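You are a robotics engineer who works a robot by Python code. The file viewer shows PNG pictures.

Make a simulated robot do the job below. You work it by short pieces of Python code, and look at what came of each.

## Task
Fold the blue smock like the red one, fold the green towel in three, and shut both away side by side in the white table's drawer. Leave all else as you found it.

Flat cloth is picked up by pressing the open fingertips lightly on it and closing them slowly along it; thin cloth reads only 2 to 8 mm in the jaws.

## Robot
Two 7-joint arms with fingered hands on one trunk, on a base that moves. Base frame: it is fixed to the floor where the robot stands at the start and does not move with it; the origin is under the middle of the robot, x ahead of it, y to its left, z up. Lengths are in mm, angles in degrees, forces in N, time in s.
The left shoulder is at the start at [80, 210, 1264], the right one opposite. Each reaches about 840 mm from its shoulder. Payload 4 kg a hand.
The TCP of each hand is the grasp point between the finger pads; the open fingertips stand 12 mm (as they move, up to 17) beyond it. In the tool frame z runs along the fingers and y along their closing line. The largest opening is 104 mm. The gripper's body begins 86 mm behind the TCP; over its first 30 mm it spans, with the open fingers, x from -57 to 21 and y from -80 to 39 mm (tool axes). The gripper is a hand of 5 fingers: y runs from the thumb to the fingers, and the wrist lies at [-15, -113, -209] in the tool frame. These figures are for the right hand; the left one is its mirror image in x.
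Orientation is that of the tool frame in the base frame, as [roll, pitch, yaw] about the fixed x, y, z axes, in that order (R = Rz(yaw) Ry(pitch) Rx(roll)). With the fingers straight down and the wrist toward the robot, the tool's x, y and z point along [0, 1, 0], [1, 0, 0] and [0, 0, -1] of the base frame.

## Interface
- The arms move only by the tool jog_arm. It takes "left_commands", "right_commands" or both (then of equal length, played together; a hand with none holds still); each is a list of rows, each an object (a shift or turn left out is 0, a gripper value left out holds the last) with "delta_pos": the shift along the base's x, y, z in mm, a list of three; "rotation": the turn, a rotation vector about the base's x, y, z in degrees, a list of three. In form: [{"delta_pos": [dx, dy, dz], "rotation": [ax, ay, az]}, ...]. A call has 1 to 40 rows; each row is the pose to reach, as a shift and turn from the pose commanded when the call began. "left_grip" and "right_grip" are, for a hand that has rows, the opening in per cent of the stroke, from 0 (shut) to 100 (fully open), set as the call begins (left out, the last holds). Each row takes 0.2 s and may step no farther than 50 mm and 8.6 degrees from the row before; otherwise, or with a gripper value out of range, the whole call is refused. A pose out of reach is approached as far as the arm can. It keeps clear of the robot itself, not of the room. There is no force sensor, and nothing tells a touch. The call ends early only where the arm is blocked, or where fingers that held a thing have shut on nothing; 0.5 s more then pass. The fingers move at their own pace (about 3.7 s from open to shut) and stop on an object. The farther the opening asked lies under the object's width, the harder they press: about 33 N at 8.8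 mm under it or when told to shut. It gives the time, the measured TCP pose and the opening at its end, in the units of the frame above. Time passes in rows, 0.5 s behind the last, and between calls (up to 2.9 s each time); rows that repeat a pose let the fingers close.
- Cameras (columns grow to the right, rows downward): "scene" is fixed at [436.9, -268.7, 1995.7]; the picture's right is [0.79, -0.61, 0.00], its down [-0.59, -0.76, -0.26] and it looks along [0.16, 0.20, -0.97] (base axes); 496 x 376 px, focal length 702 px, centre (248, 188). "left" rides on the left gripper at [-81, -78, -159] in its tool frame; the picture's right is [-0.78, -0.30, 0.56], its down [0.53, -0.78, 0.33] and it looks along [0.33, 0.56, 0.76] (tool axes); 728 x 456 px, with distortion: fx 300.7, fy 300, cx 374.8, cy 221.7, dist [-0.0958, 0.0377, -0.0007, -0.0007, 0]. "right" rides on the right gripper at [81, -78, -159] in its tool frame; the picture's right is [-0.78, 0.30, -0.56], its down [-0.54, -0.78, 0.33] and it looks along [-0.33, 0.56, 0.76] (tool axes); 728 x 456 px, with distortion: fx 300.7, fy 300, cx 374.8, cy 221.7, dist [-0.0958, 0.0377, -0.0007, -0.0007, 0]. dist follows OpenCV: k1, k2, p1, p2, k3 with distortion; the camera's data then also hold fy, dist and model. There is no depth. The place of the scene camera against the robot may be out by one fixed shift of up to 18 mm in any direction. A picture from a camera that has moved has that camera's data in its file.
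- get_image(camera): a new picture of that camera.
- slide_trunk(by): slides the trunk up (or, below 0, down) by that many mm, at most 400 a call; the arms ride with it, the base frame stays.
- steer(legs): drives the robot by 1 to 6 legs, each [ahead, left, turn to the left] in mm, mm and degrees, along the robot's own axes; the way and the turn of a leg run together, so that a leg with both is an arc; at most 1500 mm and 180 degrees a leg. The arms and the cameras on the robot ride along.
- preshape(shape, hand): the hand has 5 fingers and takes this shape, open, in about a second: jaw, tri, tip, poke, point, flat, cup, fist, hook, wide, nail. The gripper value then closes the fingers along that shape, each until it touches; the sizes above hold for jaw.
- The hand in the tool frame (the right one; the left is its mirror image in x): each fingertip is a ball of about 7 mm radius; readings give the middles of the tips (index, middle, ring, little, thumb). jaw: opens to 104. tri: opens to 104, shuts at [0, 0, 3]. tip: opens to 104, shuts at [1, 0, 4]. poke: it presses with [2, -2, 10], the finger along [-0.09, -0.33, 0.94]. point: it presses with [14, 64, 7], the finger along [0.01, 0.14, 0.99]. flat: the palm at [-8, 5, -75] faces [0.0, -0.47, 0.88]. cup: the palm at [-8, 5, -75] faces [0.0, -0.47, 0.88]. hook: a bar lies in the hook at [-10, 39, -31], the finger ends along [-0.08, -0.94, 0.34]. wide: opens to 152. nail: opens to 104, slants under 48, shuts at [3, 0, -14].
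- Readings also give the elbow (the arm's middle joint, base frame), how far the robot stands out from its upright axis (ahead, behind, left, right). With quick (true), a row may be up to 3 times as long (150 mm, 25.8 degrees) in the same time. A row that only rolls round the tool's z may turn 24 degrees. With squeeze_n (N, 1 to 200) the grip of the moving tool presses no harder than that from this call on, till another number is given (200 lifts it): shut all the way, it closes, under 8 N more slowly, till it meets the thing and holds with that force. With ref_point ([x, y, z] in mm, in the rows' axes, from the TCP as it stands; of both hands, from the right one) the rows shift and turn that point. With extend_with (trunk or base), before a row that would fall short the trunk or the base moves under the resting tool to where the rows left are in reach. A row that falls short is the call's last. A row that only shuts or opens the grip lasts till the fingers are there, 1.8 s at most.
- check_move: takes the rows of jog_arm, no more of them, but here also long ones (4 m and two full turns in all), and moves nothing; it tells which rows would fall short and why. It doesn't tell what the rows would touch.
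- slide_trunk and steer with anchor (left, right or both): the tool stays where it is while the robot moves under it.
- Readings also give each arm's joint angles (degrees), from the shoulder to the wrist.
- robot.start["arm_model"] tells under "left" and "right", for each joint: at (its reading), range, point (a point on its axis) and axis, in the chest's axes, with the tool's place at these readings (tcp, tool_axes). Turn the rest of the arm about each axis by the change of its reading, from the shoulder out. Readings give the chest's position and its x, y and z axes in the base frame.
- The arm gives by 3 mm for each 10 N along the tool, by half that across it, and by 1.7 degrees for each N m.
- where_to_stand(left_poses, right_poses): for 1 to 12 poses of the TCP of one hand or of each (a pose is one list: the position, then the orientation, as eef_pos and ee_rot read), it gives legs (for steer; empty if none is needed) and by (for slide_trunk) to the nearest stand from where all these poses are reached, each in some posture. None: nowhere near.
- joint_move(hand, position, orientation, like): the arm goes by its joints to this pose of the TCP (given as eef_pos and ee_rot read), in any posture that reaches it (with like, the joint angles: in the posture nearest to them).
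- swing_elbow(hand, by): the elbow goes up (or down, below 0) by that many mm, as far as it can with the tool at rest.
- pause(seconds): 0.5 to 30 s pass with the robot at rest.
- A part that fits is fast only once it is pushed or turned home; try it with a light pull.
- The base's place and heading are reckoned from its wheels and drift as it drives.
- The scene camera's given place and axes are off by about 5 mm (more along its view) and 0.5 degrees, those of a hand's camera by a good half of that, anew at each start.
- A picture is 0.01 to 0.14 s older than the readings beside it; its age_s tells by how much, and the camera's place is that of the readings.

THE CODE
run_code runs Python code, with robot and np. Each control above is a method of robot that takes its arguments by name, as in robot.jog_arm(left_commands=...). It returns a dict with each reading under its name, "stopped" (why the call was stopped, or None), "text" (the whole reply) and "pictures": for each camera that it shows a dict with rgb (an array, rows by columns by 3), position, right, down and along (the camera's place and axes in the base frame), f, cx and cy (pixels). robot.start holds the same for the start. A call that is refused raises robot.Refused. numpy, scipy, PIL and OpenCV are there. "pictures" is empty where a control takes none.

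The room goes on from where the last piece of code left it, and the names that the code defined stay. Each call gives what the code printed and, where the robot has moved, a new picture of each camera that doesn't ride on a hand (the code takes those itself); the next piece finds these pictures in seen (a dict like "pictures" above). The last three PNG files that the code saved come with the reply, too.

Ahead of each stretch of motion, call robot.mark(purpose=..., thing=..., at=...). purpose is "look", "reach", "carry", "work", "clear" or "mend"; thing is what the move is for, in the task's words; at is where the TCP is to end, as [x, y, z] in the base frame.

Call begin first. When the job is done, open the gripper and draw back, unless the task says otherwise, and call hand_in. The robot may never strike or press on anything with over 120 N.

Request:
begin()

```text
The code runs in /workdir/runs/start0.
t: 0.0
left_eef_pos: [516.3, 153.4, 921.9]
left_ee_rot: [-179.9, -0.1, 90.0]
left_width: 103.6
left_shape: jaw
left_fingertips: [[-5.6, 58.4, 2.3], [11.5, 58.8, 3.6], [28.5, 59.8, 0.2], [42.9, 56.7, -18.7], [-0.4, -59.6, 2.2]]
left_joint angles: [-3.3, 17.3, -4.9, 101.3, -3.7, -81.9, 7.8]
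left_elbow: [150.0, 208.0, 971.0]
right_eef_pos: [328.5, -273.2, 1022.2]
right_ee_rot: [-179.9, 0.0, 90.1]
right_width: 103.6
right_shape: jaw
right_fingertips: [[6.1, 57.2, 2.2], [-11.6, 58.9, 4.2], [-28.4, 59.3, -0.7], [-43.3, 56.6, -19.3], [0.4, -59.1, 2.0]]
right_joint angles: [95.3, 19.2, -69.9, 142.0, 31.7, -107.4, 0.2]
right_elbow: [53.0, -300.0, 978.0]
trunk travel left (down, up): [-639.0, 201.0]
robot x, y, heading: [-0.6, 0.5, -0.1]
stands out: [590.0, 270.0, 280.0, 370.0]
chest position: [2.2, -0.5, 1263.6]
chest axes: [[1.0, 0.0, -0.0017], [0.0, 1.0, 0.0004], [0.0017, -0.0004, 1.0]]
at 0 s; pictures: scene
```

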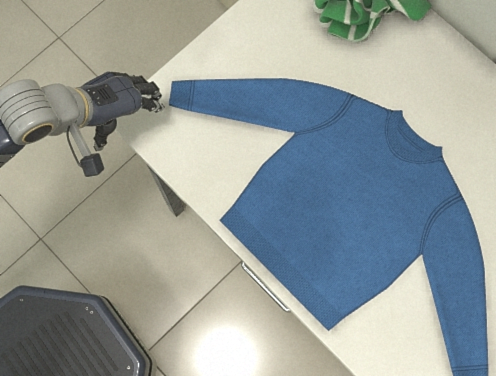

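```python
from PIL import Image
import cv2, os
print(robot.start.keys())
print(robot.start['text'] if 'text' in robot.start else '')
print(robot.start['arm_model'])
def save(p,name,s=1):
    im=Image.fromarray(p['rgb'])
    if s!=1: im=im.resize((int(im.width*s),int(im.height*s)),Image.LANCZOS)
    im.save(name)
P={}
for c in ['scene','left','right']:
    r=robot.get_image(camera=c)
    p=r['pictures'][c]; P[c]=p
    print(c,{k:v for k,v in p.items() if k!='rgb'})
    save(p,c+'.png',2.5 if c=='scene' else 1.8)
```

```text
dict_keys(['stopped', 'text', 't', 'left_eef_pos', 'left_ee_rot', 'left_width', 'left_shape', 'left_fingertips', 'left_joint angles', 'left_elbow', 'right_eef_pos', 'right_ee_rot', 'right_width', 'right_shape', 'right_fingertips', 'right_joint angles', 'right_elbow', 'trunk travel left (down, up)', 'robot x, y, heading', 'stands out', 'chest position', 'chest axes', 'pictures', 'arm_model'])
t: 0.0
left_eef_pos: [516.3, 153.4, 921.9]
left_ee_rot: [-179.9, -0.1, 90.0]
left_width: 103.6
left_shape: jaw
left_fingertips: [[-5.6, 58.4, 2.3], [11.5, 58.8, 3.6], [28.5, 59.8, 0.2], [42.9, 56.7, -18.7], [-0.4, -59.6, 2.2]]
left_joint angles: [-3.3, 17.3, -4.9, 101.3, -3.7, -81.9, 7.8]
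left_elbow: [150.0, 208.0, 971.0]
right_eef_pos: [328.5, -273.2, 1022.2]
right_ee_rot: [-179.9, 0.0, 90.1]
right_width: 103.6
right_shape: jaw
right_fingertips: [[6.1, 57.2, 2.2], [-11.6, 58.9, 4.2], [-28.4, 59.3, -0.7], [-43.3, 56.6, -19.3], [0.4, -59.1, 2.0]]
right_joint angles: [95.3, 19.2, -69.9, 142.0, 31.7, -107.4, 0.2]
right_elbow: [53.0, -300.0, 978.0]
trunk travel left (down, up): [-639.0, 201.0]
robot x, y, heading: [-0.6, 0.5, -0.1]
stands out: [590.0, 270.0, 280.0, 370.0]
chest position: [2.2, -0.5, 1263.6]
chest axes: [[1.0, 0.0, -0.0017], [0.0, 1.0, 0.0004], [0.0017, -0.0004, 1.0]]
{'left': {'at': [-3.27, 17.31, -4.89, 101.27, -3.7, -81.88, 7.76], 'range': [[-107.0, 107.0], [-66.0, 124.0], [-147.0, 147.0], [2.0, 147.0], [-164.0, 164.0], [-115.0, 115.0], [-172.0, 172.0]], 'point': [[77.7, 210.6, 70.1], [77.8, 210.5, 0.1], [104.7, 209.0, -85.7], [148.5, 208.1, -292.1], [222.3, 196.2, -228.6], [399.3, 169.0, -130.9], [441.5, 169.1, -186.8]], 'axis': [[-0.0017, 0.0004, 1.0], [-0.057, -0.9984, 0.0003], [-0.2986, 0.0174, 0.9542], [-0.1381, -0.9901, -0.0252], [-0.8678, 0.1332, -0.4787], [-0.107, -0.9909, -0.0817], [-0.6029, -0.0007, 0.7978]], 'slides': [False, False, False, False, False, False, False], 'tcp': [513.1, 154.2, -340.0], 'tool_axes': [[-0.0007, 1.0, 0.0003], [1.0, 0.0007, 0.0014], [0.0014, 0.0003, -1.0]]}, 'right': {'at': [95.3, 19.19, -69.92, 142.01, 31.75, -107.45, 0.21], 'range': [[-107.0, 107.0], [-66.0, 124.0], [-147.0, 147.0], [2.0, 147.0], [-164.0, 164.0], [-115.0, 115.0], [-172.0, 172.0]], 'point': [[77.7, -209.4, 70.3], [77.8, -209.5, 0.3], [75.3, -239.0, -84.7], [51.1, -299.6, -285.3], [92.9, -288.5, -197.2], [211.1, -287.3, -31.0], [253.4, -287.3, -86.8]], 'axis': [[0.0017, -0.0004, -1.0], [-0.9957, 0.0924, -0.0017], [-0.0288, -0.3277, -0.9444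], [-0.4244, -0.8514, 0.3083], [0.5797, 0.0061, 0.8148], [0.0051, -1.0, 0.0039], [0.6035, 0.0, -0.7974]], 'slides': [False, False, False, False, False, False, False], 'tcp': [325.0, -272.4, -240.0], 'tool_axes': [[-0.0021, 1.0, -0.0016], [1.0, 0.0021, 0.0021], [0.0021, -0.0016, -1.0]]}}
scene {'position': array([ 436.9, -268.7, 1995.7]), 'right': array([ 0.7885, -0.615 ,  0.    ]), 'down': array([-0.5944, -0.7621, -0.2566]), 'along': array([ 0.1578,  0.2023, -0.9665]), 'f': 701.6, 'cx': 248.0, 'cy': 188.0, 'age_s': 0.038}
left {'position': array([ 438.5,   72.5, 1081.3]), 'right': array([-0.2958, -0.7754, -0.5579]), 'down': array([-0.7777,  0.5347, -0.3308]), 'along': array([ 0.5547,  0.336 , -0.7612]), 'f': 300.7, 'cx': 374.8, 'cy': 221.7, 'fy': 300.0, 'dist': array([-0.0958,  0.0377, -0.0007, -0.0007,  0.    ]), 'model': 'radial', 'age_s': 0.041}
right {'position': array([ 250. , -191.7, 1181.8]), 'right': array([ 0.298 , -0.7755,  0.5567]), 'down': array([-0.7758, -0.5366, -0.3322]), 'along': array([ 0.5563, -0.3328, -0.7614]), 'f': 300.7, 'cx': 374.8, 'cy': 221.7, 'fy': 300.0, 'dist': array([-0.0958,  0.0377, -0.0007, -0.0007,  0.    ]), 'model': 'radial', 'age_s': 0.044}
at 0 s; pictures: scene.png, left.png, right.png
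```

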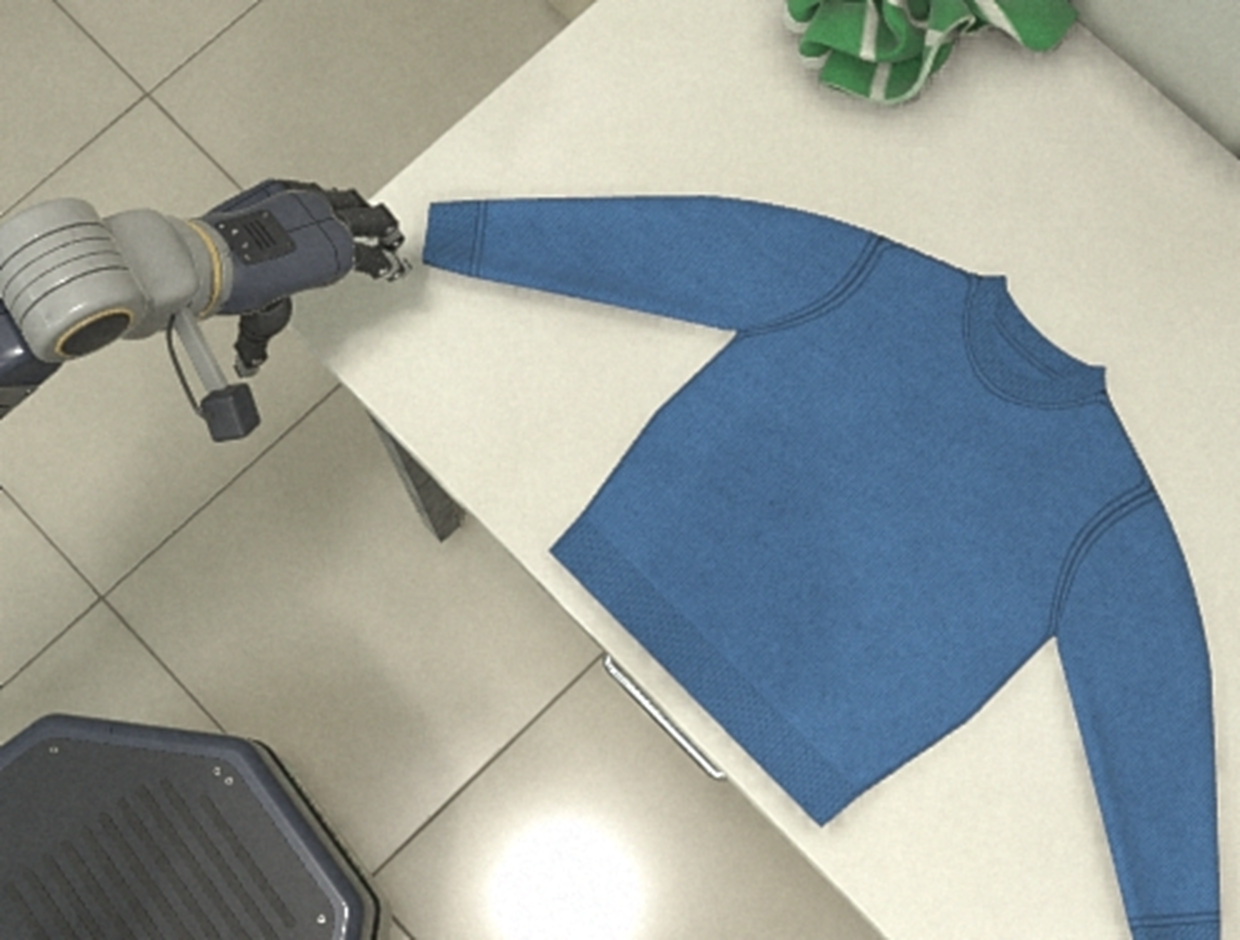

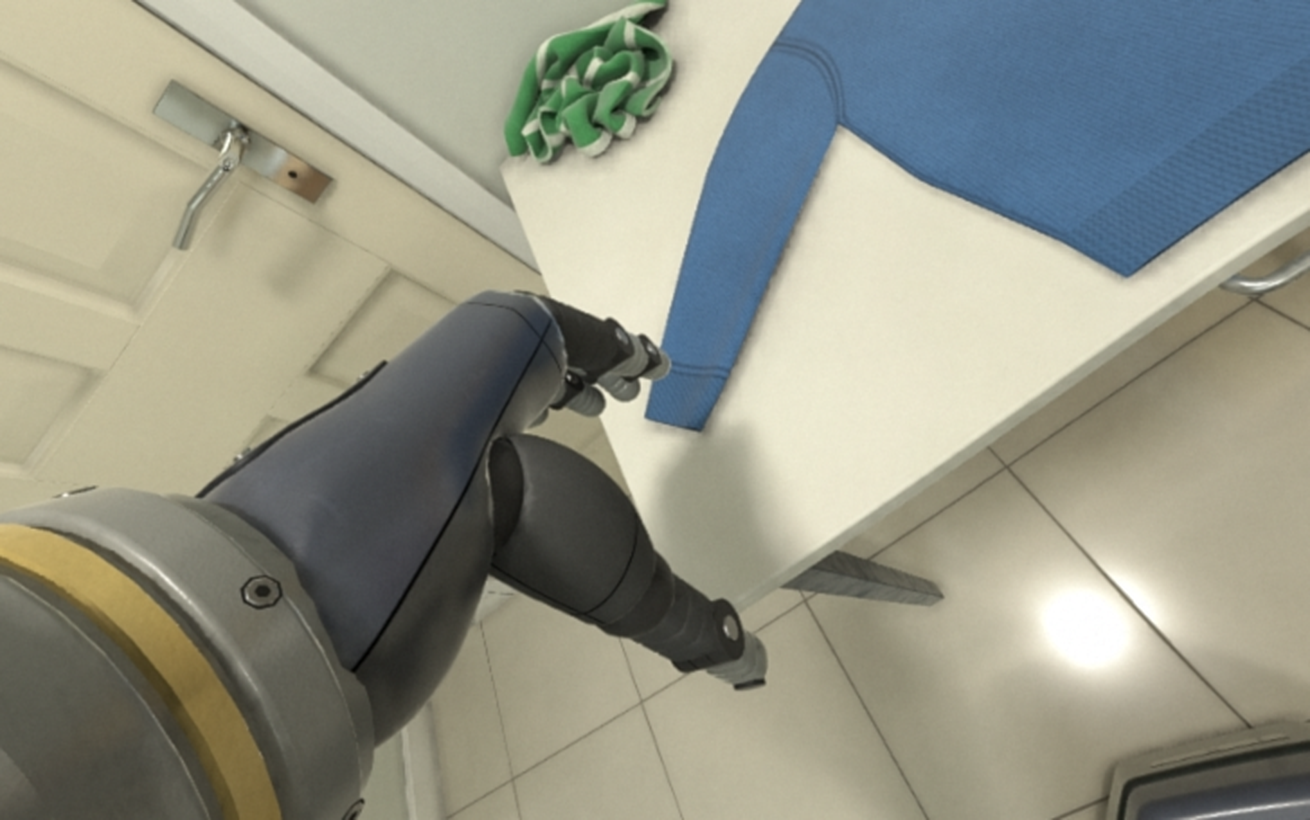

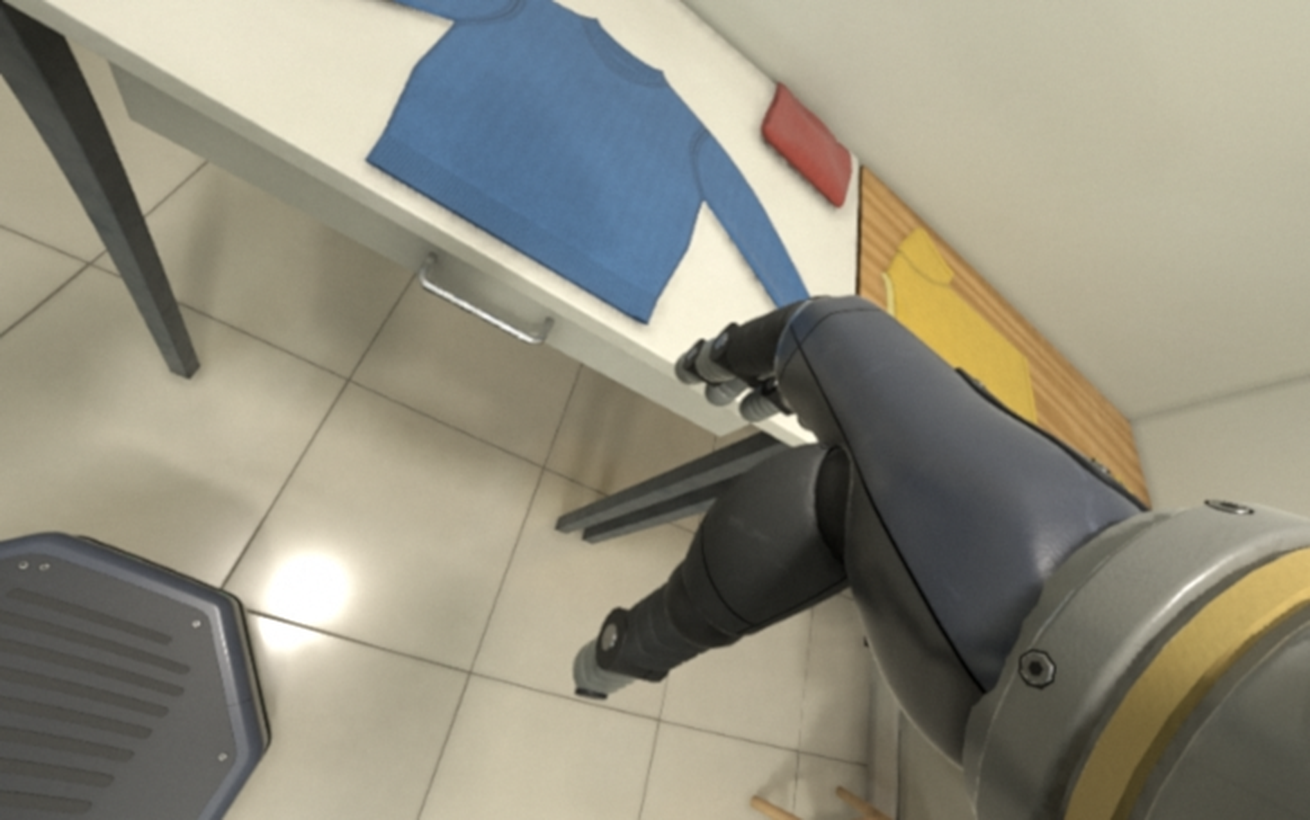

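```python
from scipy.spatial.transform import Rotation as Rot
np.set_printoptions(precision=1,suppress=True,linewidth=150)
def ray(p,u,v):
    if 'dist' in p:
        K=np.array([[p['f'],0,p['cx']],[0,p['fy'],p['cy']],[0,0,1.]])
        x,y=cv2.undistortPointsIter(np.array([[[u,v]]],float),K,np.array(p['dist'],float),None,None,(3,100,1e-9))[0,0]
    else:
        x=(u-p['cx'])/p['f'];y=(v-p['cy'])/p['f']
    d=np.array(p['along'])+x*np.array(p['right'])+y*np.array(p['down'])
    return np.array(p['position'],float),d/np.linalg.norm(d)
def onz(p,u,v,z):
    o,d=ray(p,u,v); return o+d*(z-o[2])/d[2]
def proj(p,X):
    X=np.atleast_2d(np.array(X,float))-np.array(p['position'])
    x=X@np.array(p['right']);y=X@np.array(p['down']);z=X@np.array(p['along'])
    x=x/z;y=y/z
    if 'dist' in p:
        k1,k2,p1,p2,k3=p['dist'];r2=x*x+y*y
        c=1+k1*r2+k2*r2*r2+k3*r2**3
        xd=x*c+2*p1*x*y+p2*(r2+2*x*x);yd=y*c+p1*(r2+2*y*y)+2*p2*x*y
        out=np.stack([p['f']*xd+p['cx'],p['fy']*yd+p['cy']],1)
        out[(z<=0)|(r2>4)]=-1000
        return out
    return np.stack([p['f']*x+p['cx'],p['f']*y+p['cy']],1)
def tri(*obs):
    A=np.zeros((3,3));b=np.zeros(3);R=[]
    for p,u,v in obs:
        o,d=ray(p,u,v);M=np.eye(3)-np.outer(d,d);A+=M;b+=M@o;R.append((o,M))
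    X=np.linalg.solve(A,b)
    return X,[round(float(np.linalg.norm(M@(X-o))),1) for o,M in R]
def ortho(p,z,x0,x1,y0,y1,s=1.0,grid=50,name=None):
    # picture: up=+x, left=+y
    xs=np.arange(x1,x0,-1/s);ys=np.arange(y1,y0,-1/s)
    X,Y=np.meshgrid(xs,ys,indexing='ij')
    uv=proj(p,np.stack([X.ravel(),Y.ravel(),np.full(X.size,z)],1)).reshape(X.shape+(2,)).astype(np.float32)
    im=cv2.remap(p['rgb'],uv[...,0],uv[...,1],cv2.INTER_CUBIC)
    if grid:
        ov=im.copy()
        for x in np.arange(np.ceil(x0/grid)*grid,x1,grid):
            r=int(round((x1-x)*s));cv2.line(ov,(0,r),(im.shape[1],r),(255,255,0),1)
        for y in np.arange(np.ceil(y0/grid)*grid,y1,grid):
            c=int(round((y1-y)*s));cv2.line(ov,(c,0),(c,im.shape[0]),(255,255,0),1)
        im=cv2.addWeighted(ov,0.3,im,0.7,0)
        for x in np.arange(np.ceil(x0/grid)*grid,x1,grid):
            r=int(round((x1-x)*s));cv2.putText(im,str(int(x)),(0,r+4),0,0.4,(255,0,0),1,cv2.LINE_AA)
        for y in np.arange(np.ceil(y0/grid)*grid,y1,grid):
            c=int(round((y1-y)*s));cv2.putText(im,str(int(y)),(c-14,12),0,0.38,(255,0,0),1,cv2.LINE_AA)
    if name: Image.fromarray(im).save(name)
    return im
S,L,R_=P['scene'],P['left'],P['right']
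def sc(p,u,v,s): return (p,(u+.5)/s-.5,(v+.5)/s-.5)
print('hemL',tri(sc(S,551,550,2.5),sc(L,1129,277,1.8),sc(R_,366,160,1.8)), tri(sc(L,1129,277,1.8),sc(R_,366,160,1.8)))
print('pitL',tri(sc(S,737,331,2.5),sc(L,838,124,1.8),sc(R_,454,21,1.8)),tri(sc(L,838,124,1.8),sc(R_,454,21,1.8)))
print('hemR',tri(sc(S,822,826,2.5),sc(R_,648,323,1.8)))
print('pitR',tri(sc(S,1056,635,2.5),sc(R_,704,201,1.8)))
print('cuffL',tri(sc(S,423,262,2.5),sc(L,702,431,1.8)),tri(sc(S,430,203,2.5),sc(L,645,418,1.8)))
print('neck',tri(sc(S,1004,277,2.5),sc(R_,597,19,1.8)),tri(sc(S,1105,367,2.5),sc(R_,663,71,1.8)))
print('handle',tri(sc(S,606,660,2.5),sc(R_,423,281,1.8)),tri(sc(S,720,777,2.5),sc(R_,538,341,1.8)))
```

```text
hemL (array([554. , -37.9, 800.2]), [6.1, 4.4, 3.5]) (array([549.8, -40.2, 802.7]), [1.8, 1.8])
pitL (array([759.8,   8.1, 800.2]), [4.5, 4.3, 3.0]) (array([752.2,   5.6, 804.7]), [2.1, 2.1])
hemR (array([ 585.4, -299.3,  801.5]), [4.3, 4.3])
pitR (array([ 796.2, -298.8,  797.2]), [4.0, 4.0])
cuffL (array([616.6, 194. , 791.2]), [3.3, 3.3]) (array([647.7, 227.5, 796.5]), [2.2, 2.2])
neck (array([942.7, -76.2, 796.8]), [1.9, 1.9]) (array([ 953.6, -174.1,  798.1]), [3.1, 3.1])
handle (array([ 551. , -108.1,  694.8]), [3.3, 3.3]) (array([ 561.7, -229.3,  705.1]), [4.7, 4.7])
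at 0 s; pictures: none, as the robot has not moved
```

```python
ortho(S,800,450,1250,-750,400,1.1,name='o1.png')
ortho(R_,800,450,1300,-1100,300,0.9,name='o2.png')
ortho(L,800,450,1250,-400,450,1.1,name='o3.png')
```

```text
at 0 s; pictures: o1.png, o2.png, o3.png
```

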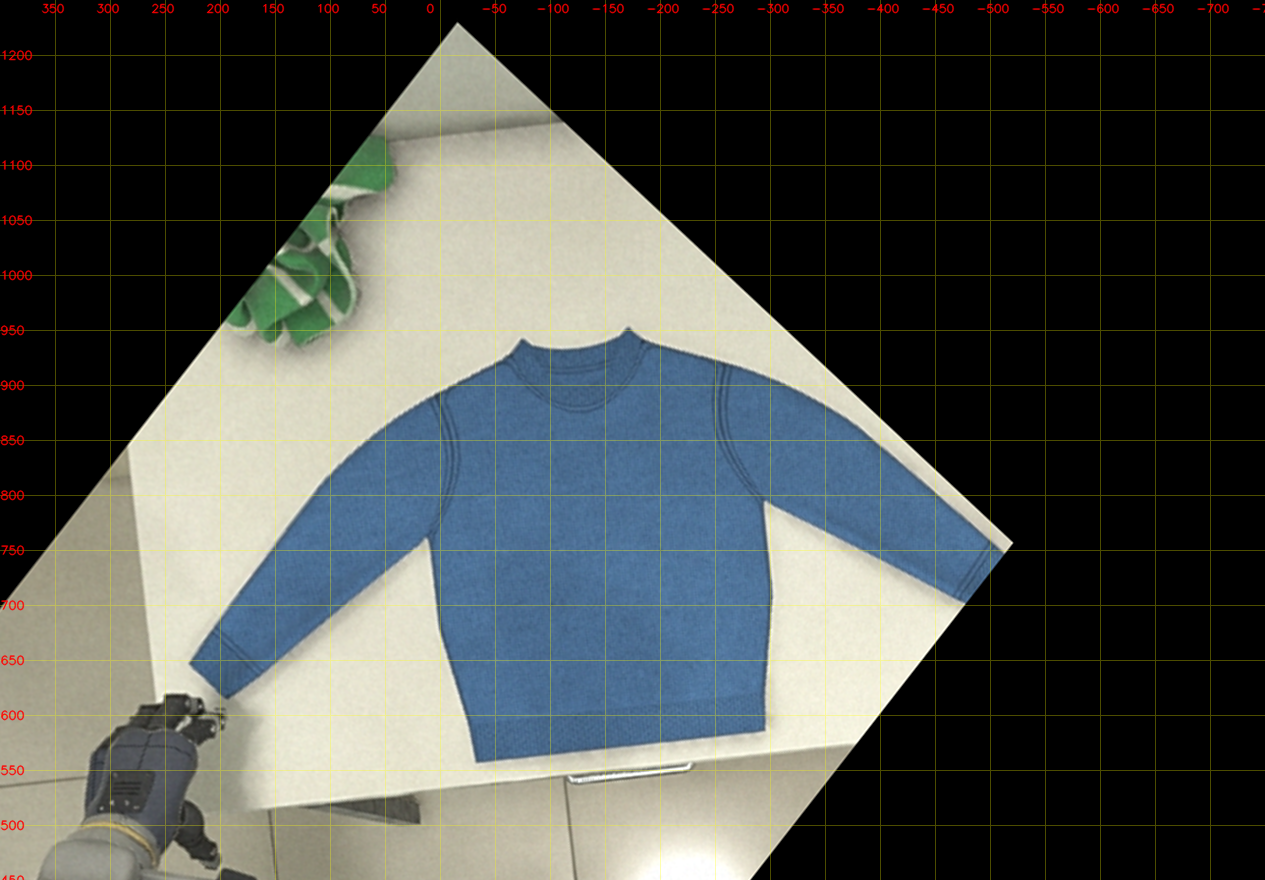

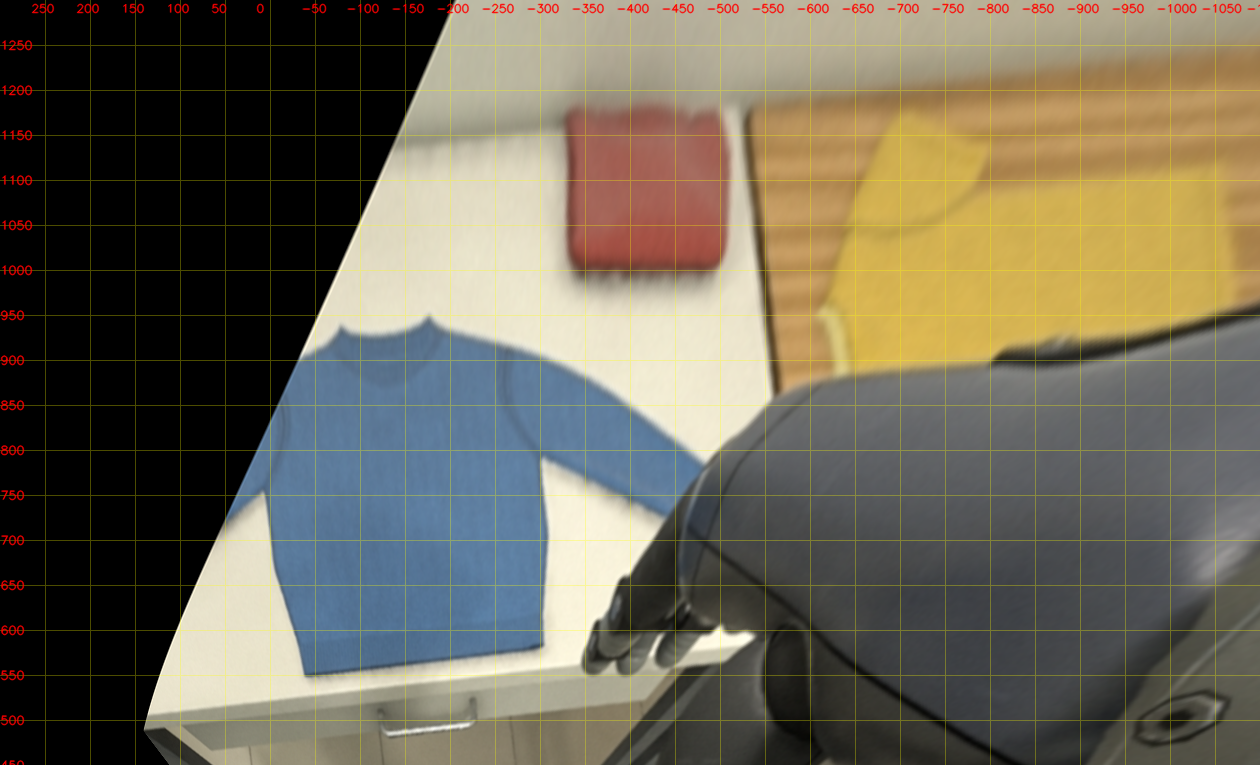

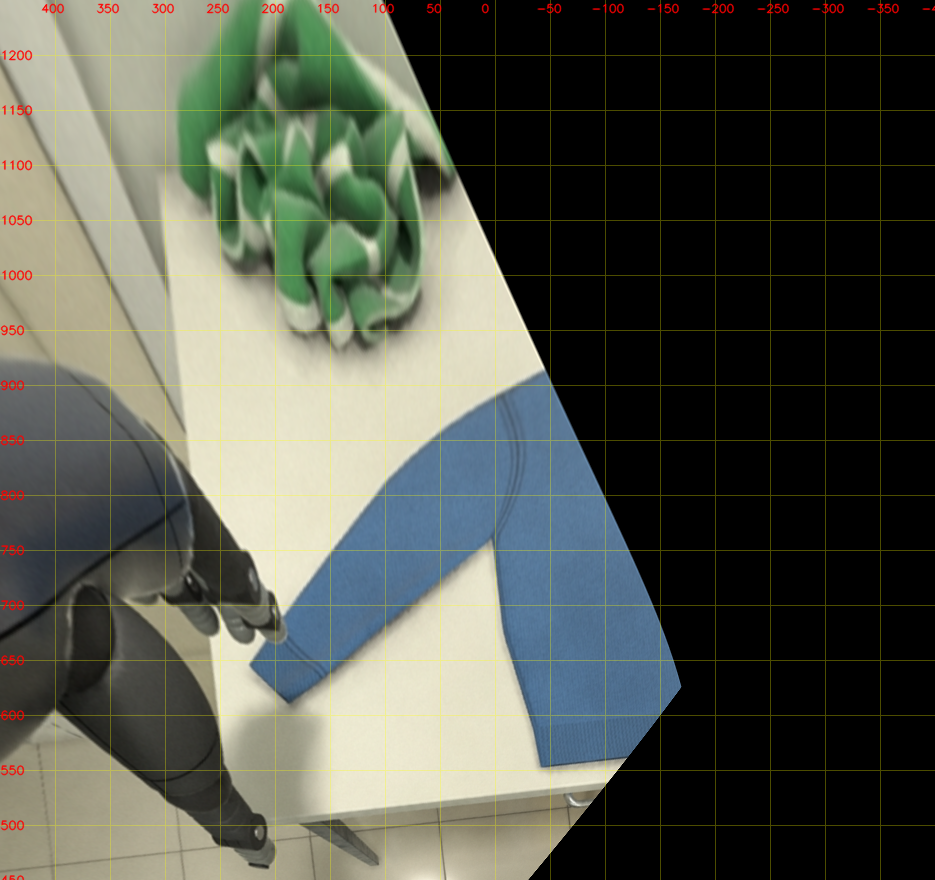

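```python
def crop(p,u0,v0,u1,v1,s,name):
    Image.fromarray(p['rgb'][v0:v1,u0:u1]).resize((int((u1-u0)*s),int((v1-v0)*s)),Image.BICUBIC).save(name)
imgs=[robot.get_image(camera='right')['pictures']['right']['rgb'].astype(float) for i in range(6)]
Ra=dict(R_);Ra['rgb']=np.mean(imgs,0).astype(np.uint8)
crop(Ra,400,30,500,130,10,'c1.png')
imgs=[robot.get_image(camera='left')['pictures']['left']['rgb'].astype(float) for i in range(6)]
La=dict(L);La['rgb']=np.mean(imgs,0).astype(np.uint8)
crop(La,265,0,395,110,9,'c2.png')
crop(S,300,0,450,60,8,'c3.png')
```

```text
at 0 s; pictures: c1.png, c2.png, c3.png
```

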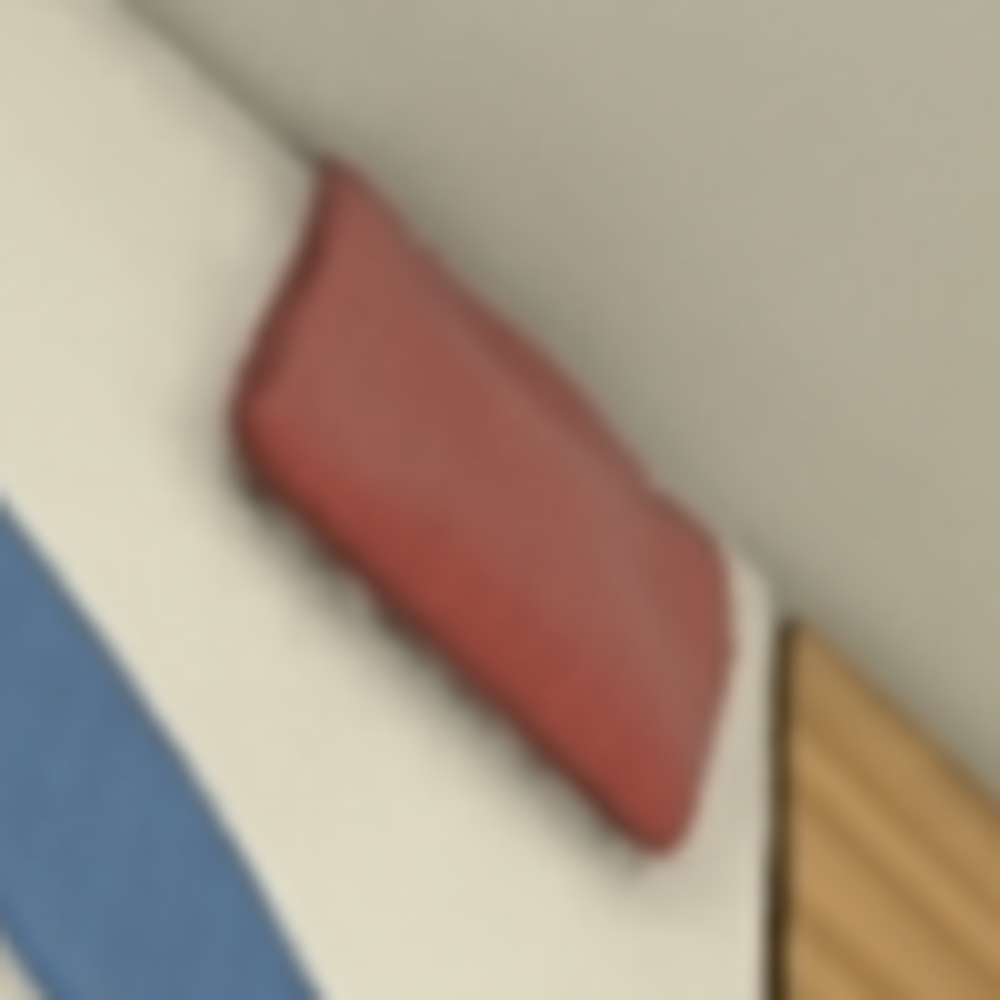

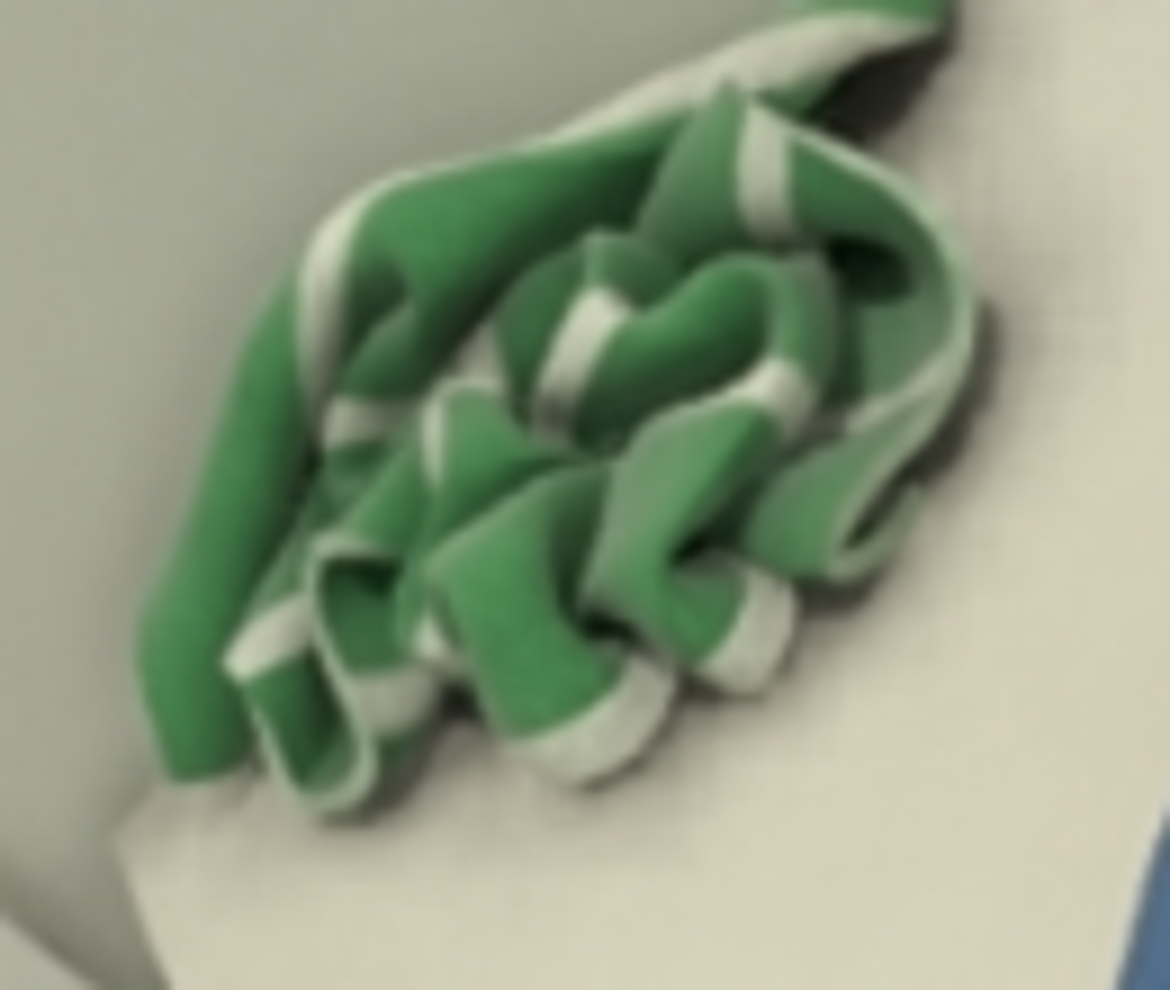

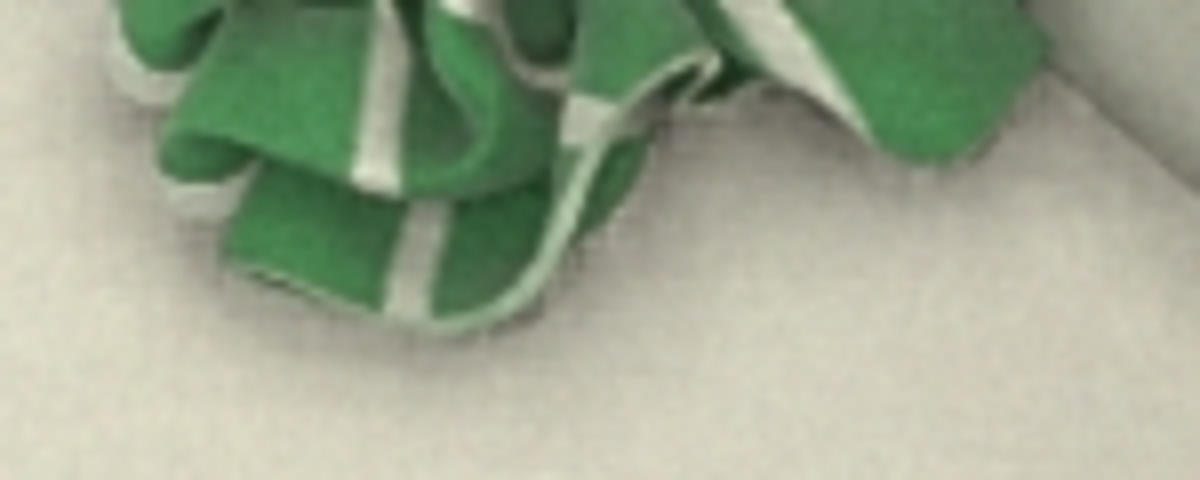

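```python
print('base corner',tri(sc(S,268,745,2.5),sc(R_,72,535,1.8)), tri(sc(S,378,880,2.5),sc(R_,238,597,1.8)))
for nm,p,pts,s in [('S',S,[(335,372),(560,605),(887,938),(595,2),(375,197),(1085,25),(1238,157)],2.5),('L',L,[(700,615),(1000,415),(1300,205),(502,165),(535,250),(640,520)],1.8),('R',R_,[(60,5),(400,207),(660,357),(800,438),(862,168),(858,280),(700,14)],1.8)]:
    print(nm,[onz(*sc(p,u,v,s),800)[:2] for u,v in pts])
crop(R_,200,110,340,210,8,'c1.png')
crop(S,225,245,305,325,10,'c2.png')
crop(L,640,100,728,190,10,'c3.png')
```

```text
base corner (array([251.1, 137.2,  40.4]), [5.5, 5.5]) (array([254.5, -66.6, -47.7]), [16.4, 16.4])
S [array([515.8, 165.1]), array([540. , -68.3]), array([ 574.6, -377.4]), array([843.1, 283.9]), array([617.7, 257.1]), array([1123.5,   40.7]), array([1140.4, -110. ])]
L [array([507.3, 230.1]), array([526.,  40.]), array([ 542.6, -101.9]), array([1089.2,  302.1]), array([896.2, 282.1]), array([579.1, 250.8])]
R [array([509.5, 132.5]), array([531. , -80.5]), array([ 559.7, -328.5]), array([ 581.7, -512.7]), array([1167.8, -531.9]), array([ 891.5, -560.4]), array([1149. , -169.3])]
at 0 s; pictures: c1.png, c2.png, c3.png
```

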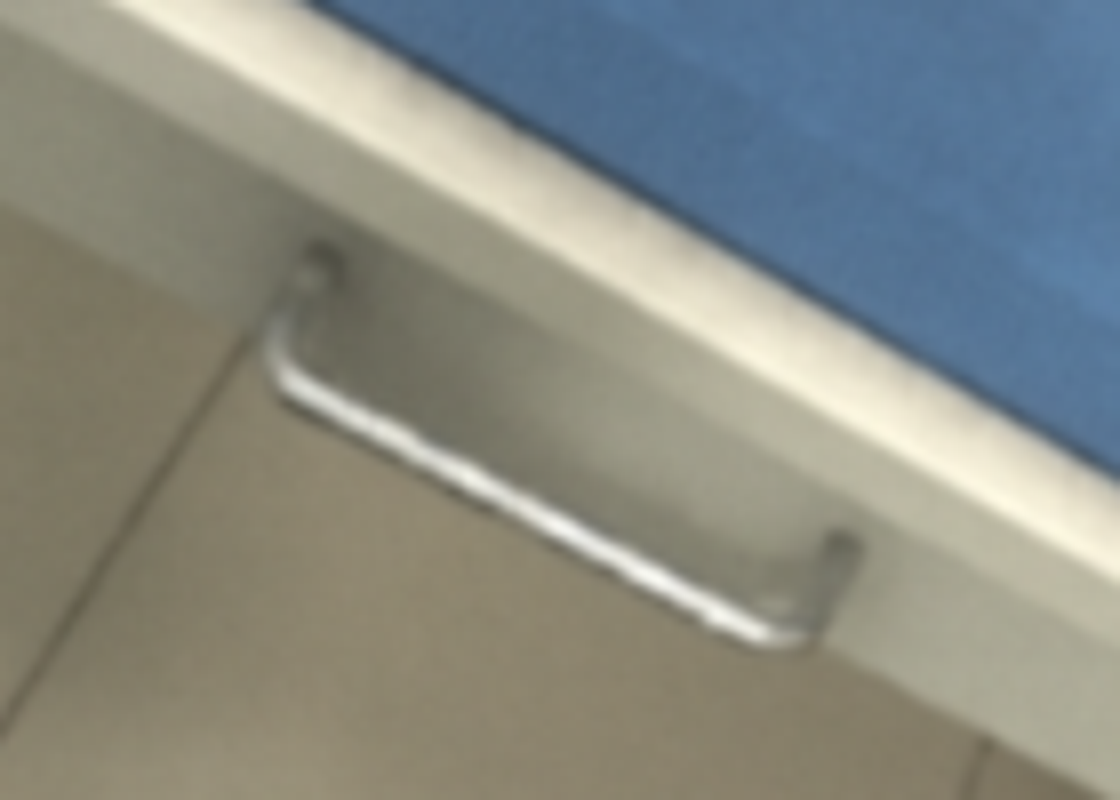

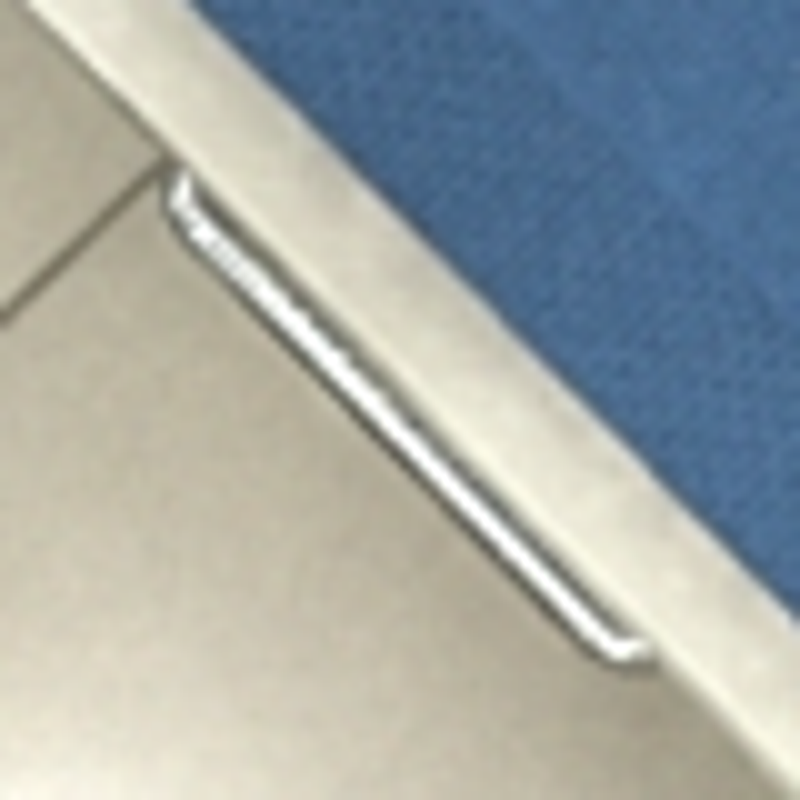

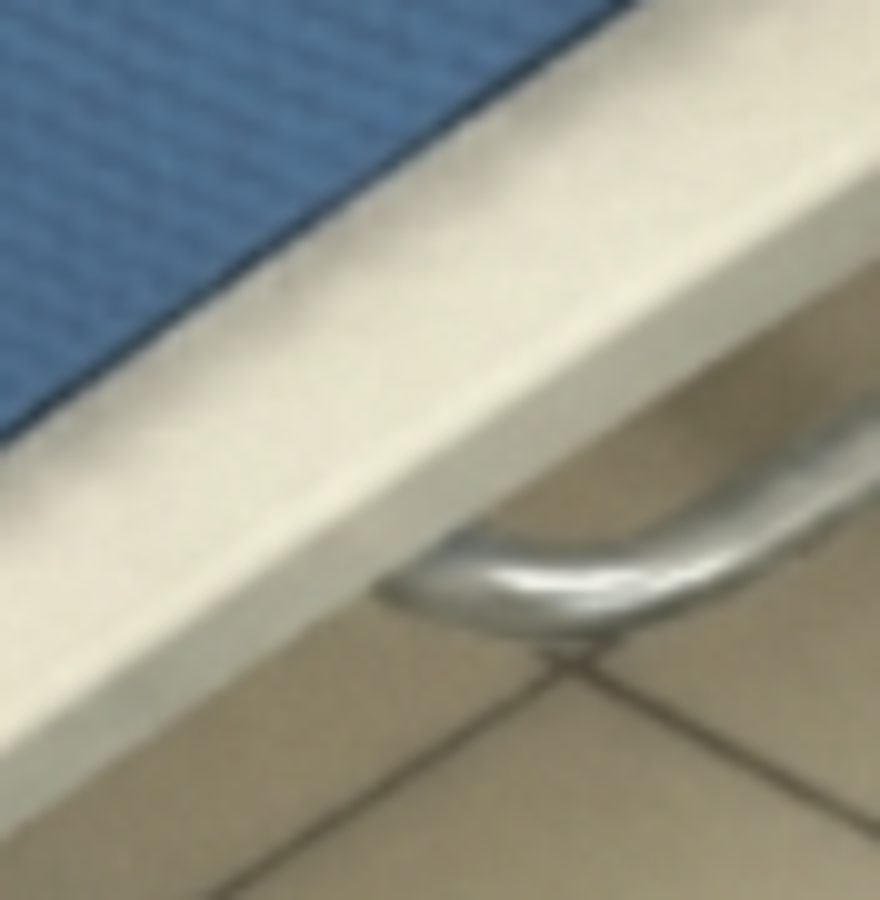

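```python
TH=np.radians(6.1); O=np.array([545.,-175.,0.])
RT=Rot.from_euler('z',TH).as_matrix()
def W(u,v,z): return O+RT@np.array([u,v,z],float)
def T(X): return RT.T@(np.array(X,float)-O)
def orthoT(p,z,u0,u1,v0,v1,s=1.0,grid=50,name=None,pts=None):
    q=dict(p);q['position']=T(p['position'])
    for k in ['right','down','along']: q[k]=RT.T@np.array(p[k])
    im=ortho(q,z,u0,u1,v0,v1,s,grid)
    if pts is not None:
        for a in pts: cv2.circle(im,(int((v1-a[1])*s),int((u1-a[0])*s)),4,(255,0,255),-1)
    if name: Image.fromarray(im).save(name)
    return im
tgt=W(-300,0,0); d=Rot.from_euler('z',-TH/2).as_matrix()@(tgt-np.array([-0.6,0.5,0]))
print(tgt,d)
robot.mark(purpose='reach',thing='blue smock',at=[600,-440,1022])
r=robot.steer(legs=[[float(d[0]),float(d[1]),6.2]])
print(r['text']); last=r
```

```text
[ 246.7 -206.9    0. ] [ 235.9 -220.2    0. ]
t: 2.6
left_eef_pos: [735.9, 1.6, 921.4]
left_ee_rot: [-179.8, -0.1, 96.5]
left_width: 103.6
left_shape: jaw
left_fingertips: [[-5.6, 58.4, 2.3], [11.5, 58.8, 3.6], [28.5, 59.8, 0.2], [42.9, 56.7, -18.7], [-0.4, -59.6, 2.2]]
left_joint angles: [-3.3, 17.3, -4.9, 101.2, -3.7, -81.9, 7.7]
left_elbow: [366.0, 15.0, 971.0]
right_eef_pos: [597.1, -443.5, 1021.9]
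right_ee_rot: [-179.8, 0.0, 96.6]
right_width: 103.6
right_shape: jaw
right_fingertips: [[6.1, 57.2, 2.2], [-11.6, 58.9, 4.2], [-28.4, 59.3, -0.7], [-43.3, 56.6, -19.3], [0.4, -59.1, 2.0]]
right_joint angles: [95.2, 19.3, -69.8, 142.0, 31.9, -107.5, 0.3]
right_elbow: [326.0, -501.0, 978.0]
trunk travel left (down, up): [-639.0, 201.0]
robot x, y, heading: [243.3, -210.2, 6.4]
stands out: [590.0, 270.0, 280.0, 370.0]
chest position: [242.5, -209.2, 1263.6]
chest axes: [[0.9937, 0.1121, -0.0022], [-0.1121, 0.9937, 0.001], [0.0023, -0.0007, 1.0]]
at 3 s; pictures: scene
```

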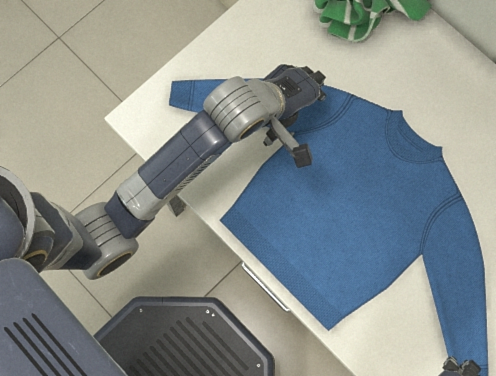

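```python
def shot(c,n=1):
    ps=[robot.get_image(camera=c)['pictures'][c] for i in range(n)]
    p=dict(ps[-1]);p['rgb']=np.mean([q['rgb'].astype(float) for q in ps],0).round().astype(np.uint8);return p
S1,L1,R1=shot('scene',4),shot('left',4),shot('right',4)
save(L1,'left.png',1.8);save(R1,'right.png',1.8)
orthoT(R1,815,250,650,-480,-50,2.5,name='o1.png')
```

```text
at 3 s; pictures: left.png, right.png, o1.png
```

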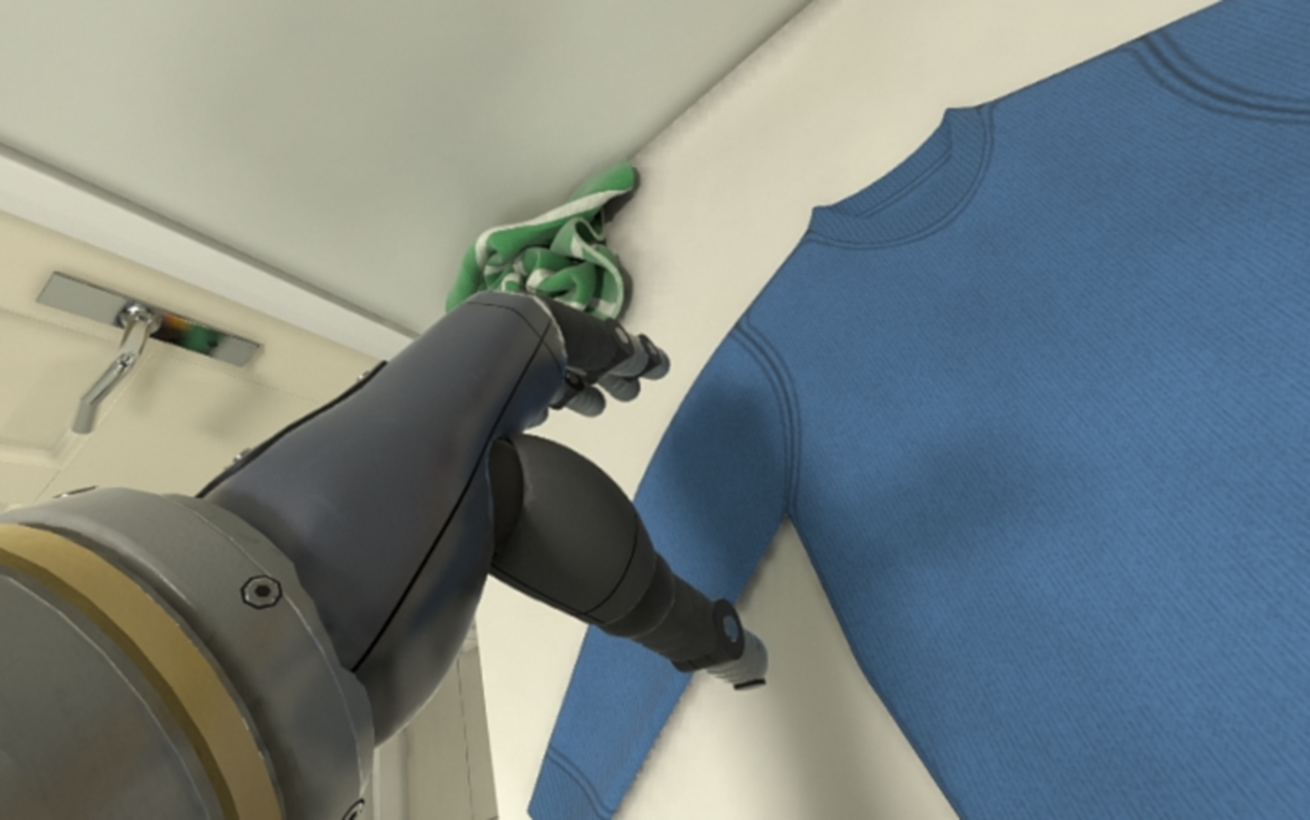

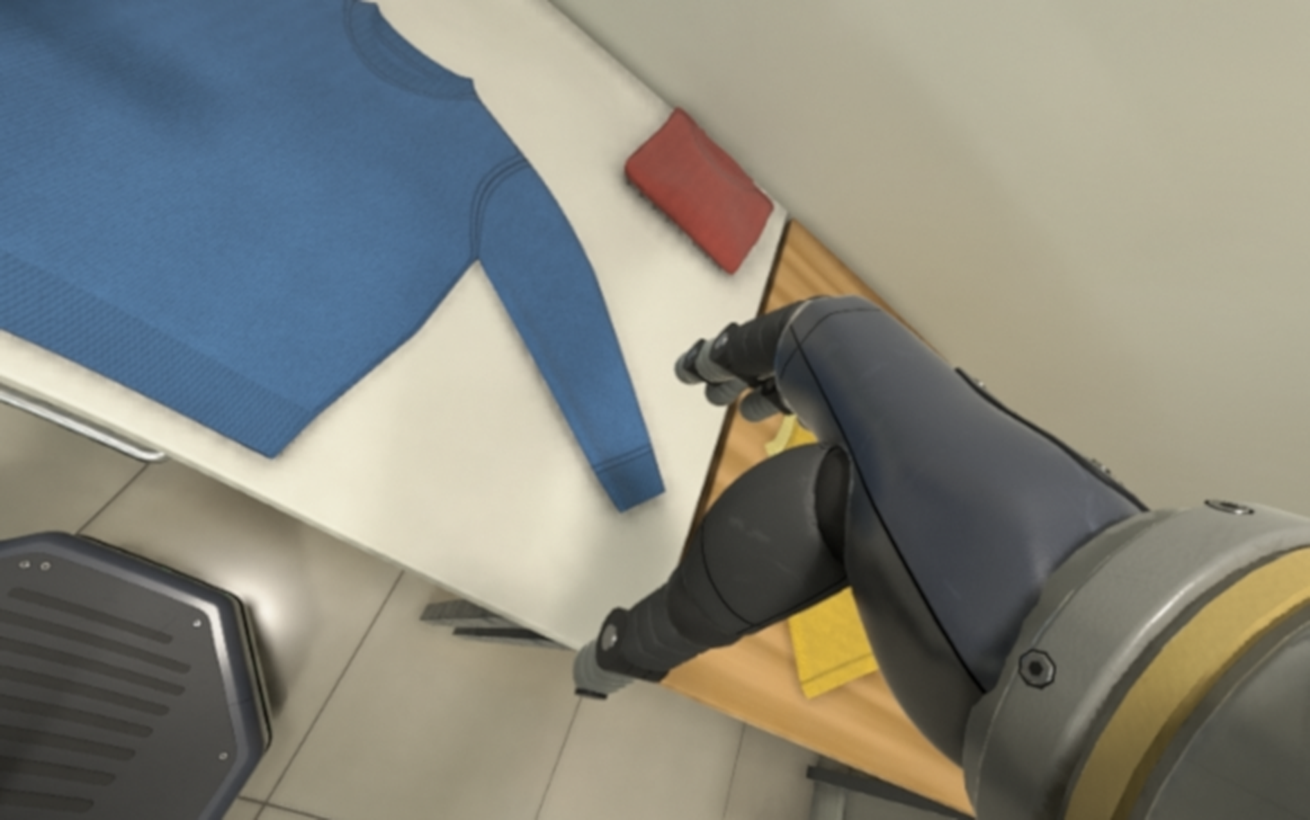

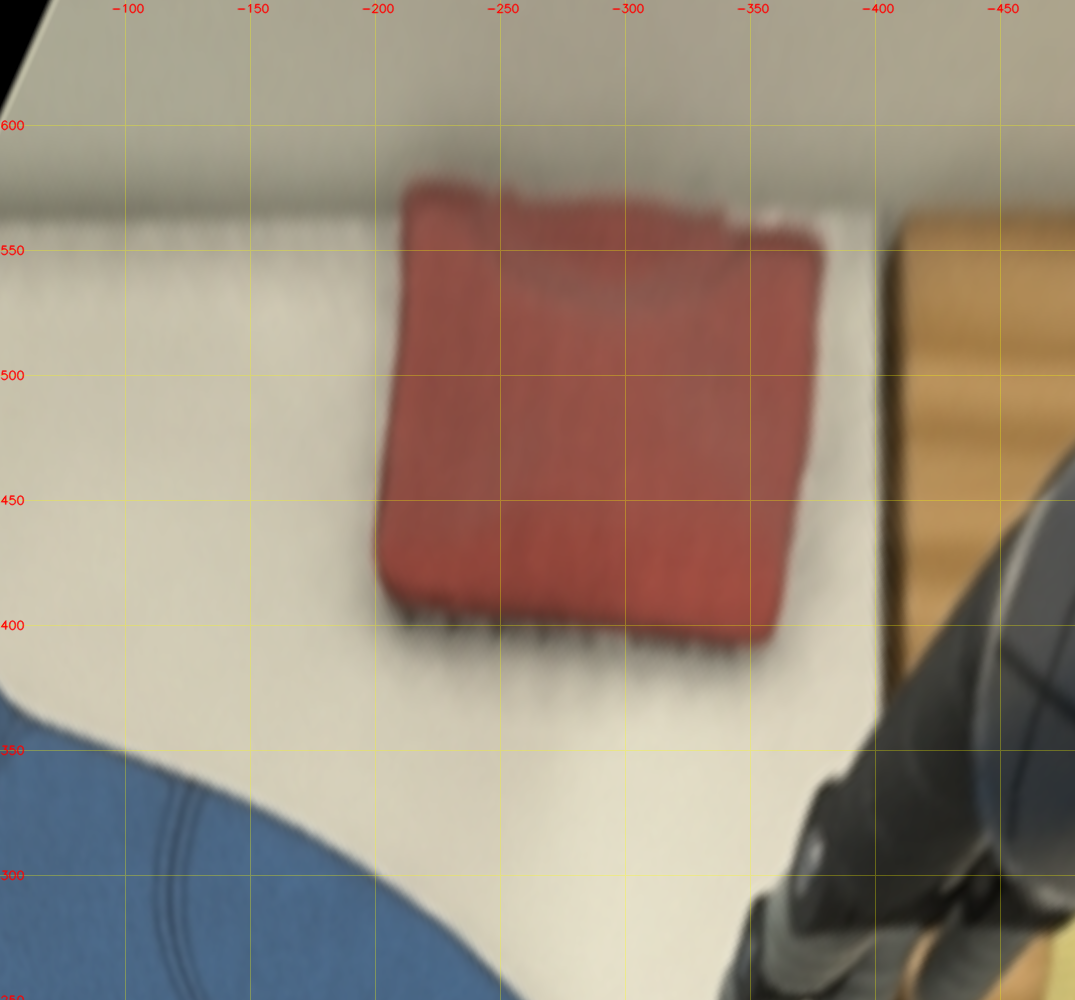

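```python
R1=shot('right',24)
im=orthoT(R1,820,350,600,-420,-170,4,grid=0)
def enh(im,lo=2,hi=98,mask=None):
    g=im.astype(float).sum(2)
    m=mask if mask is not None else np.ones(g.shape,bool)
    a,b=np.percentile(g[m],[lo,hi]); return (np.clip((g-a)/(b-a),0,1)*255).astype(np.uint8)
m=(im[...,0].astype(int)-im[...,1])>40
Image.fromarray(enh(im,mask=m)).save('o1.png')
orthoT(R1,801,-30,450,-450,200,2,name='o2.png')
orthoT(L1,801,-30,450,-200,450,2,name='o3.png')
```

```text
at 3 s; pictures: o1.png, o2.png, o3.png
```

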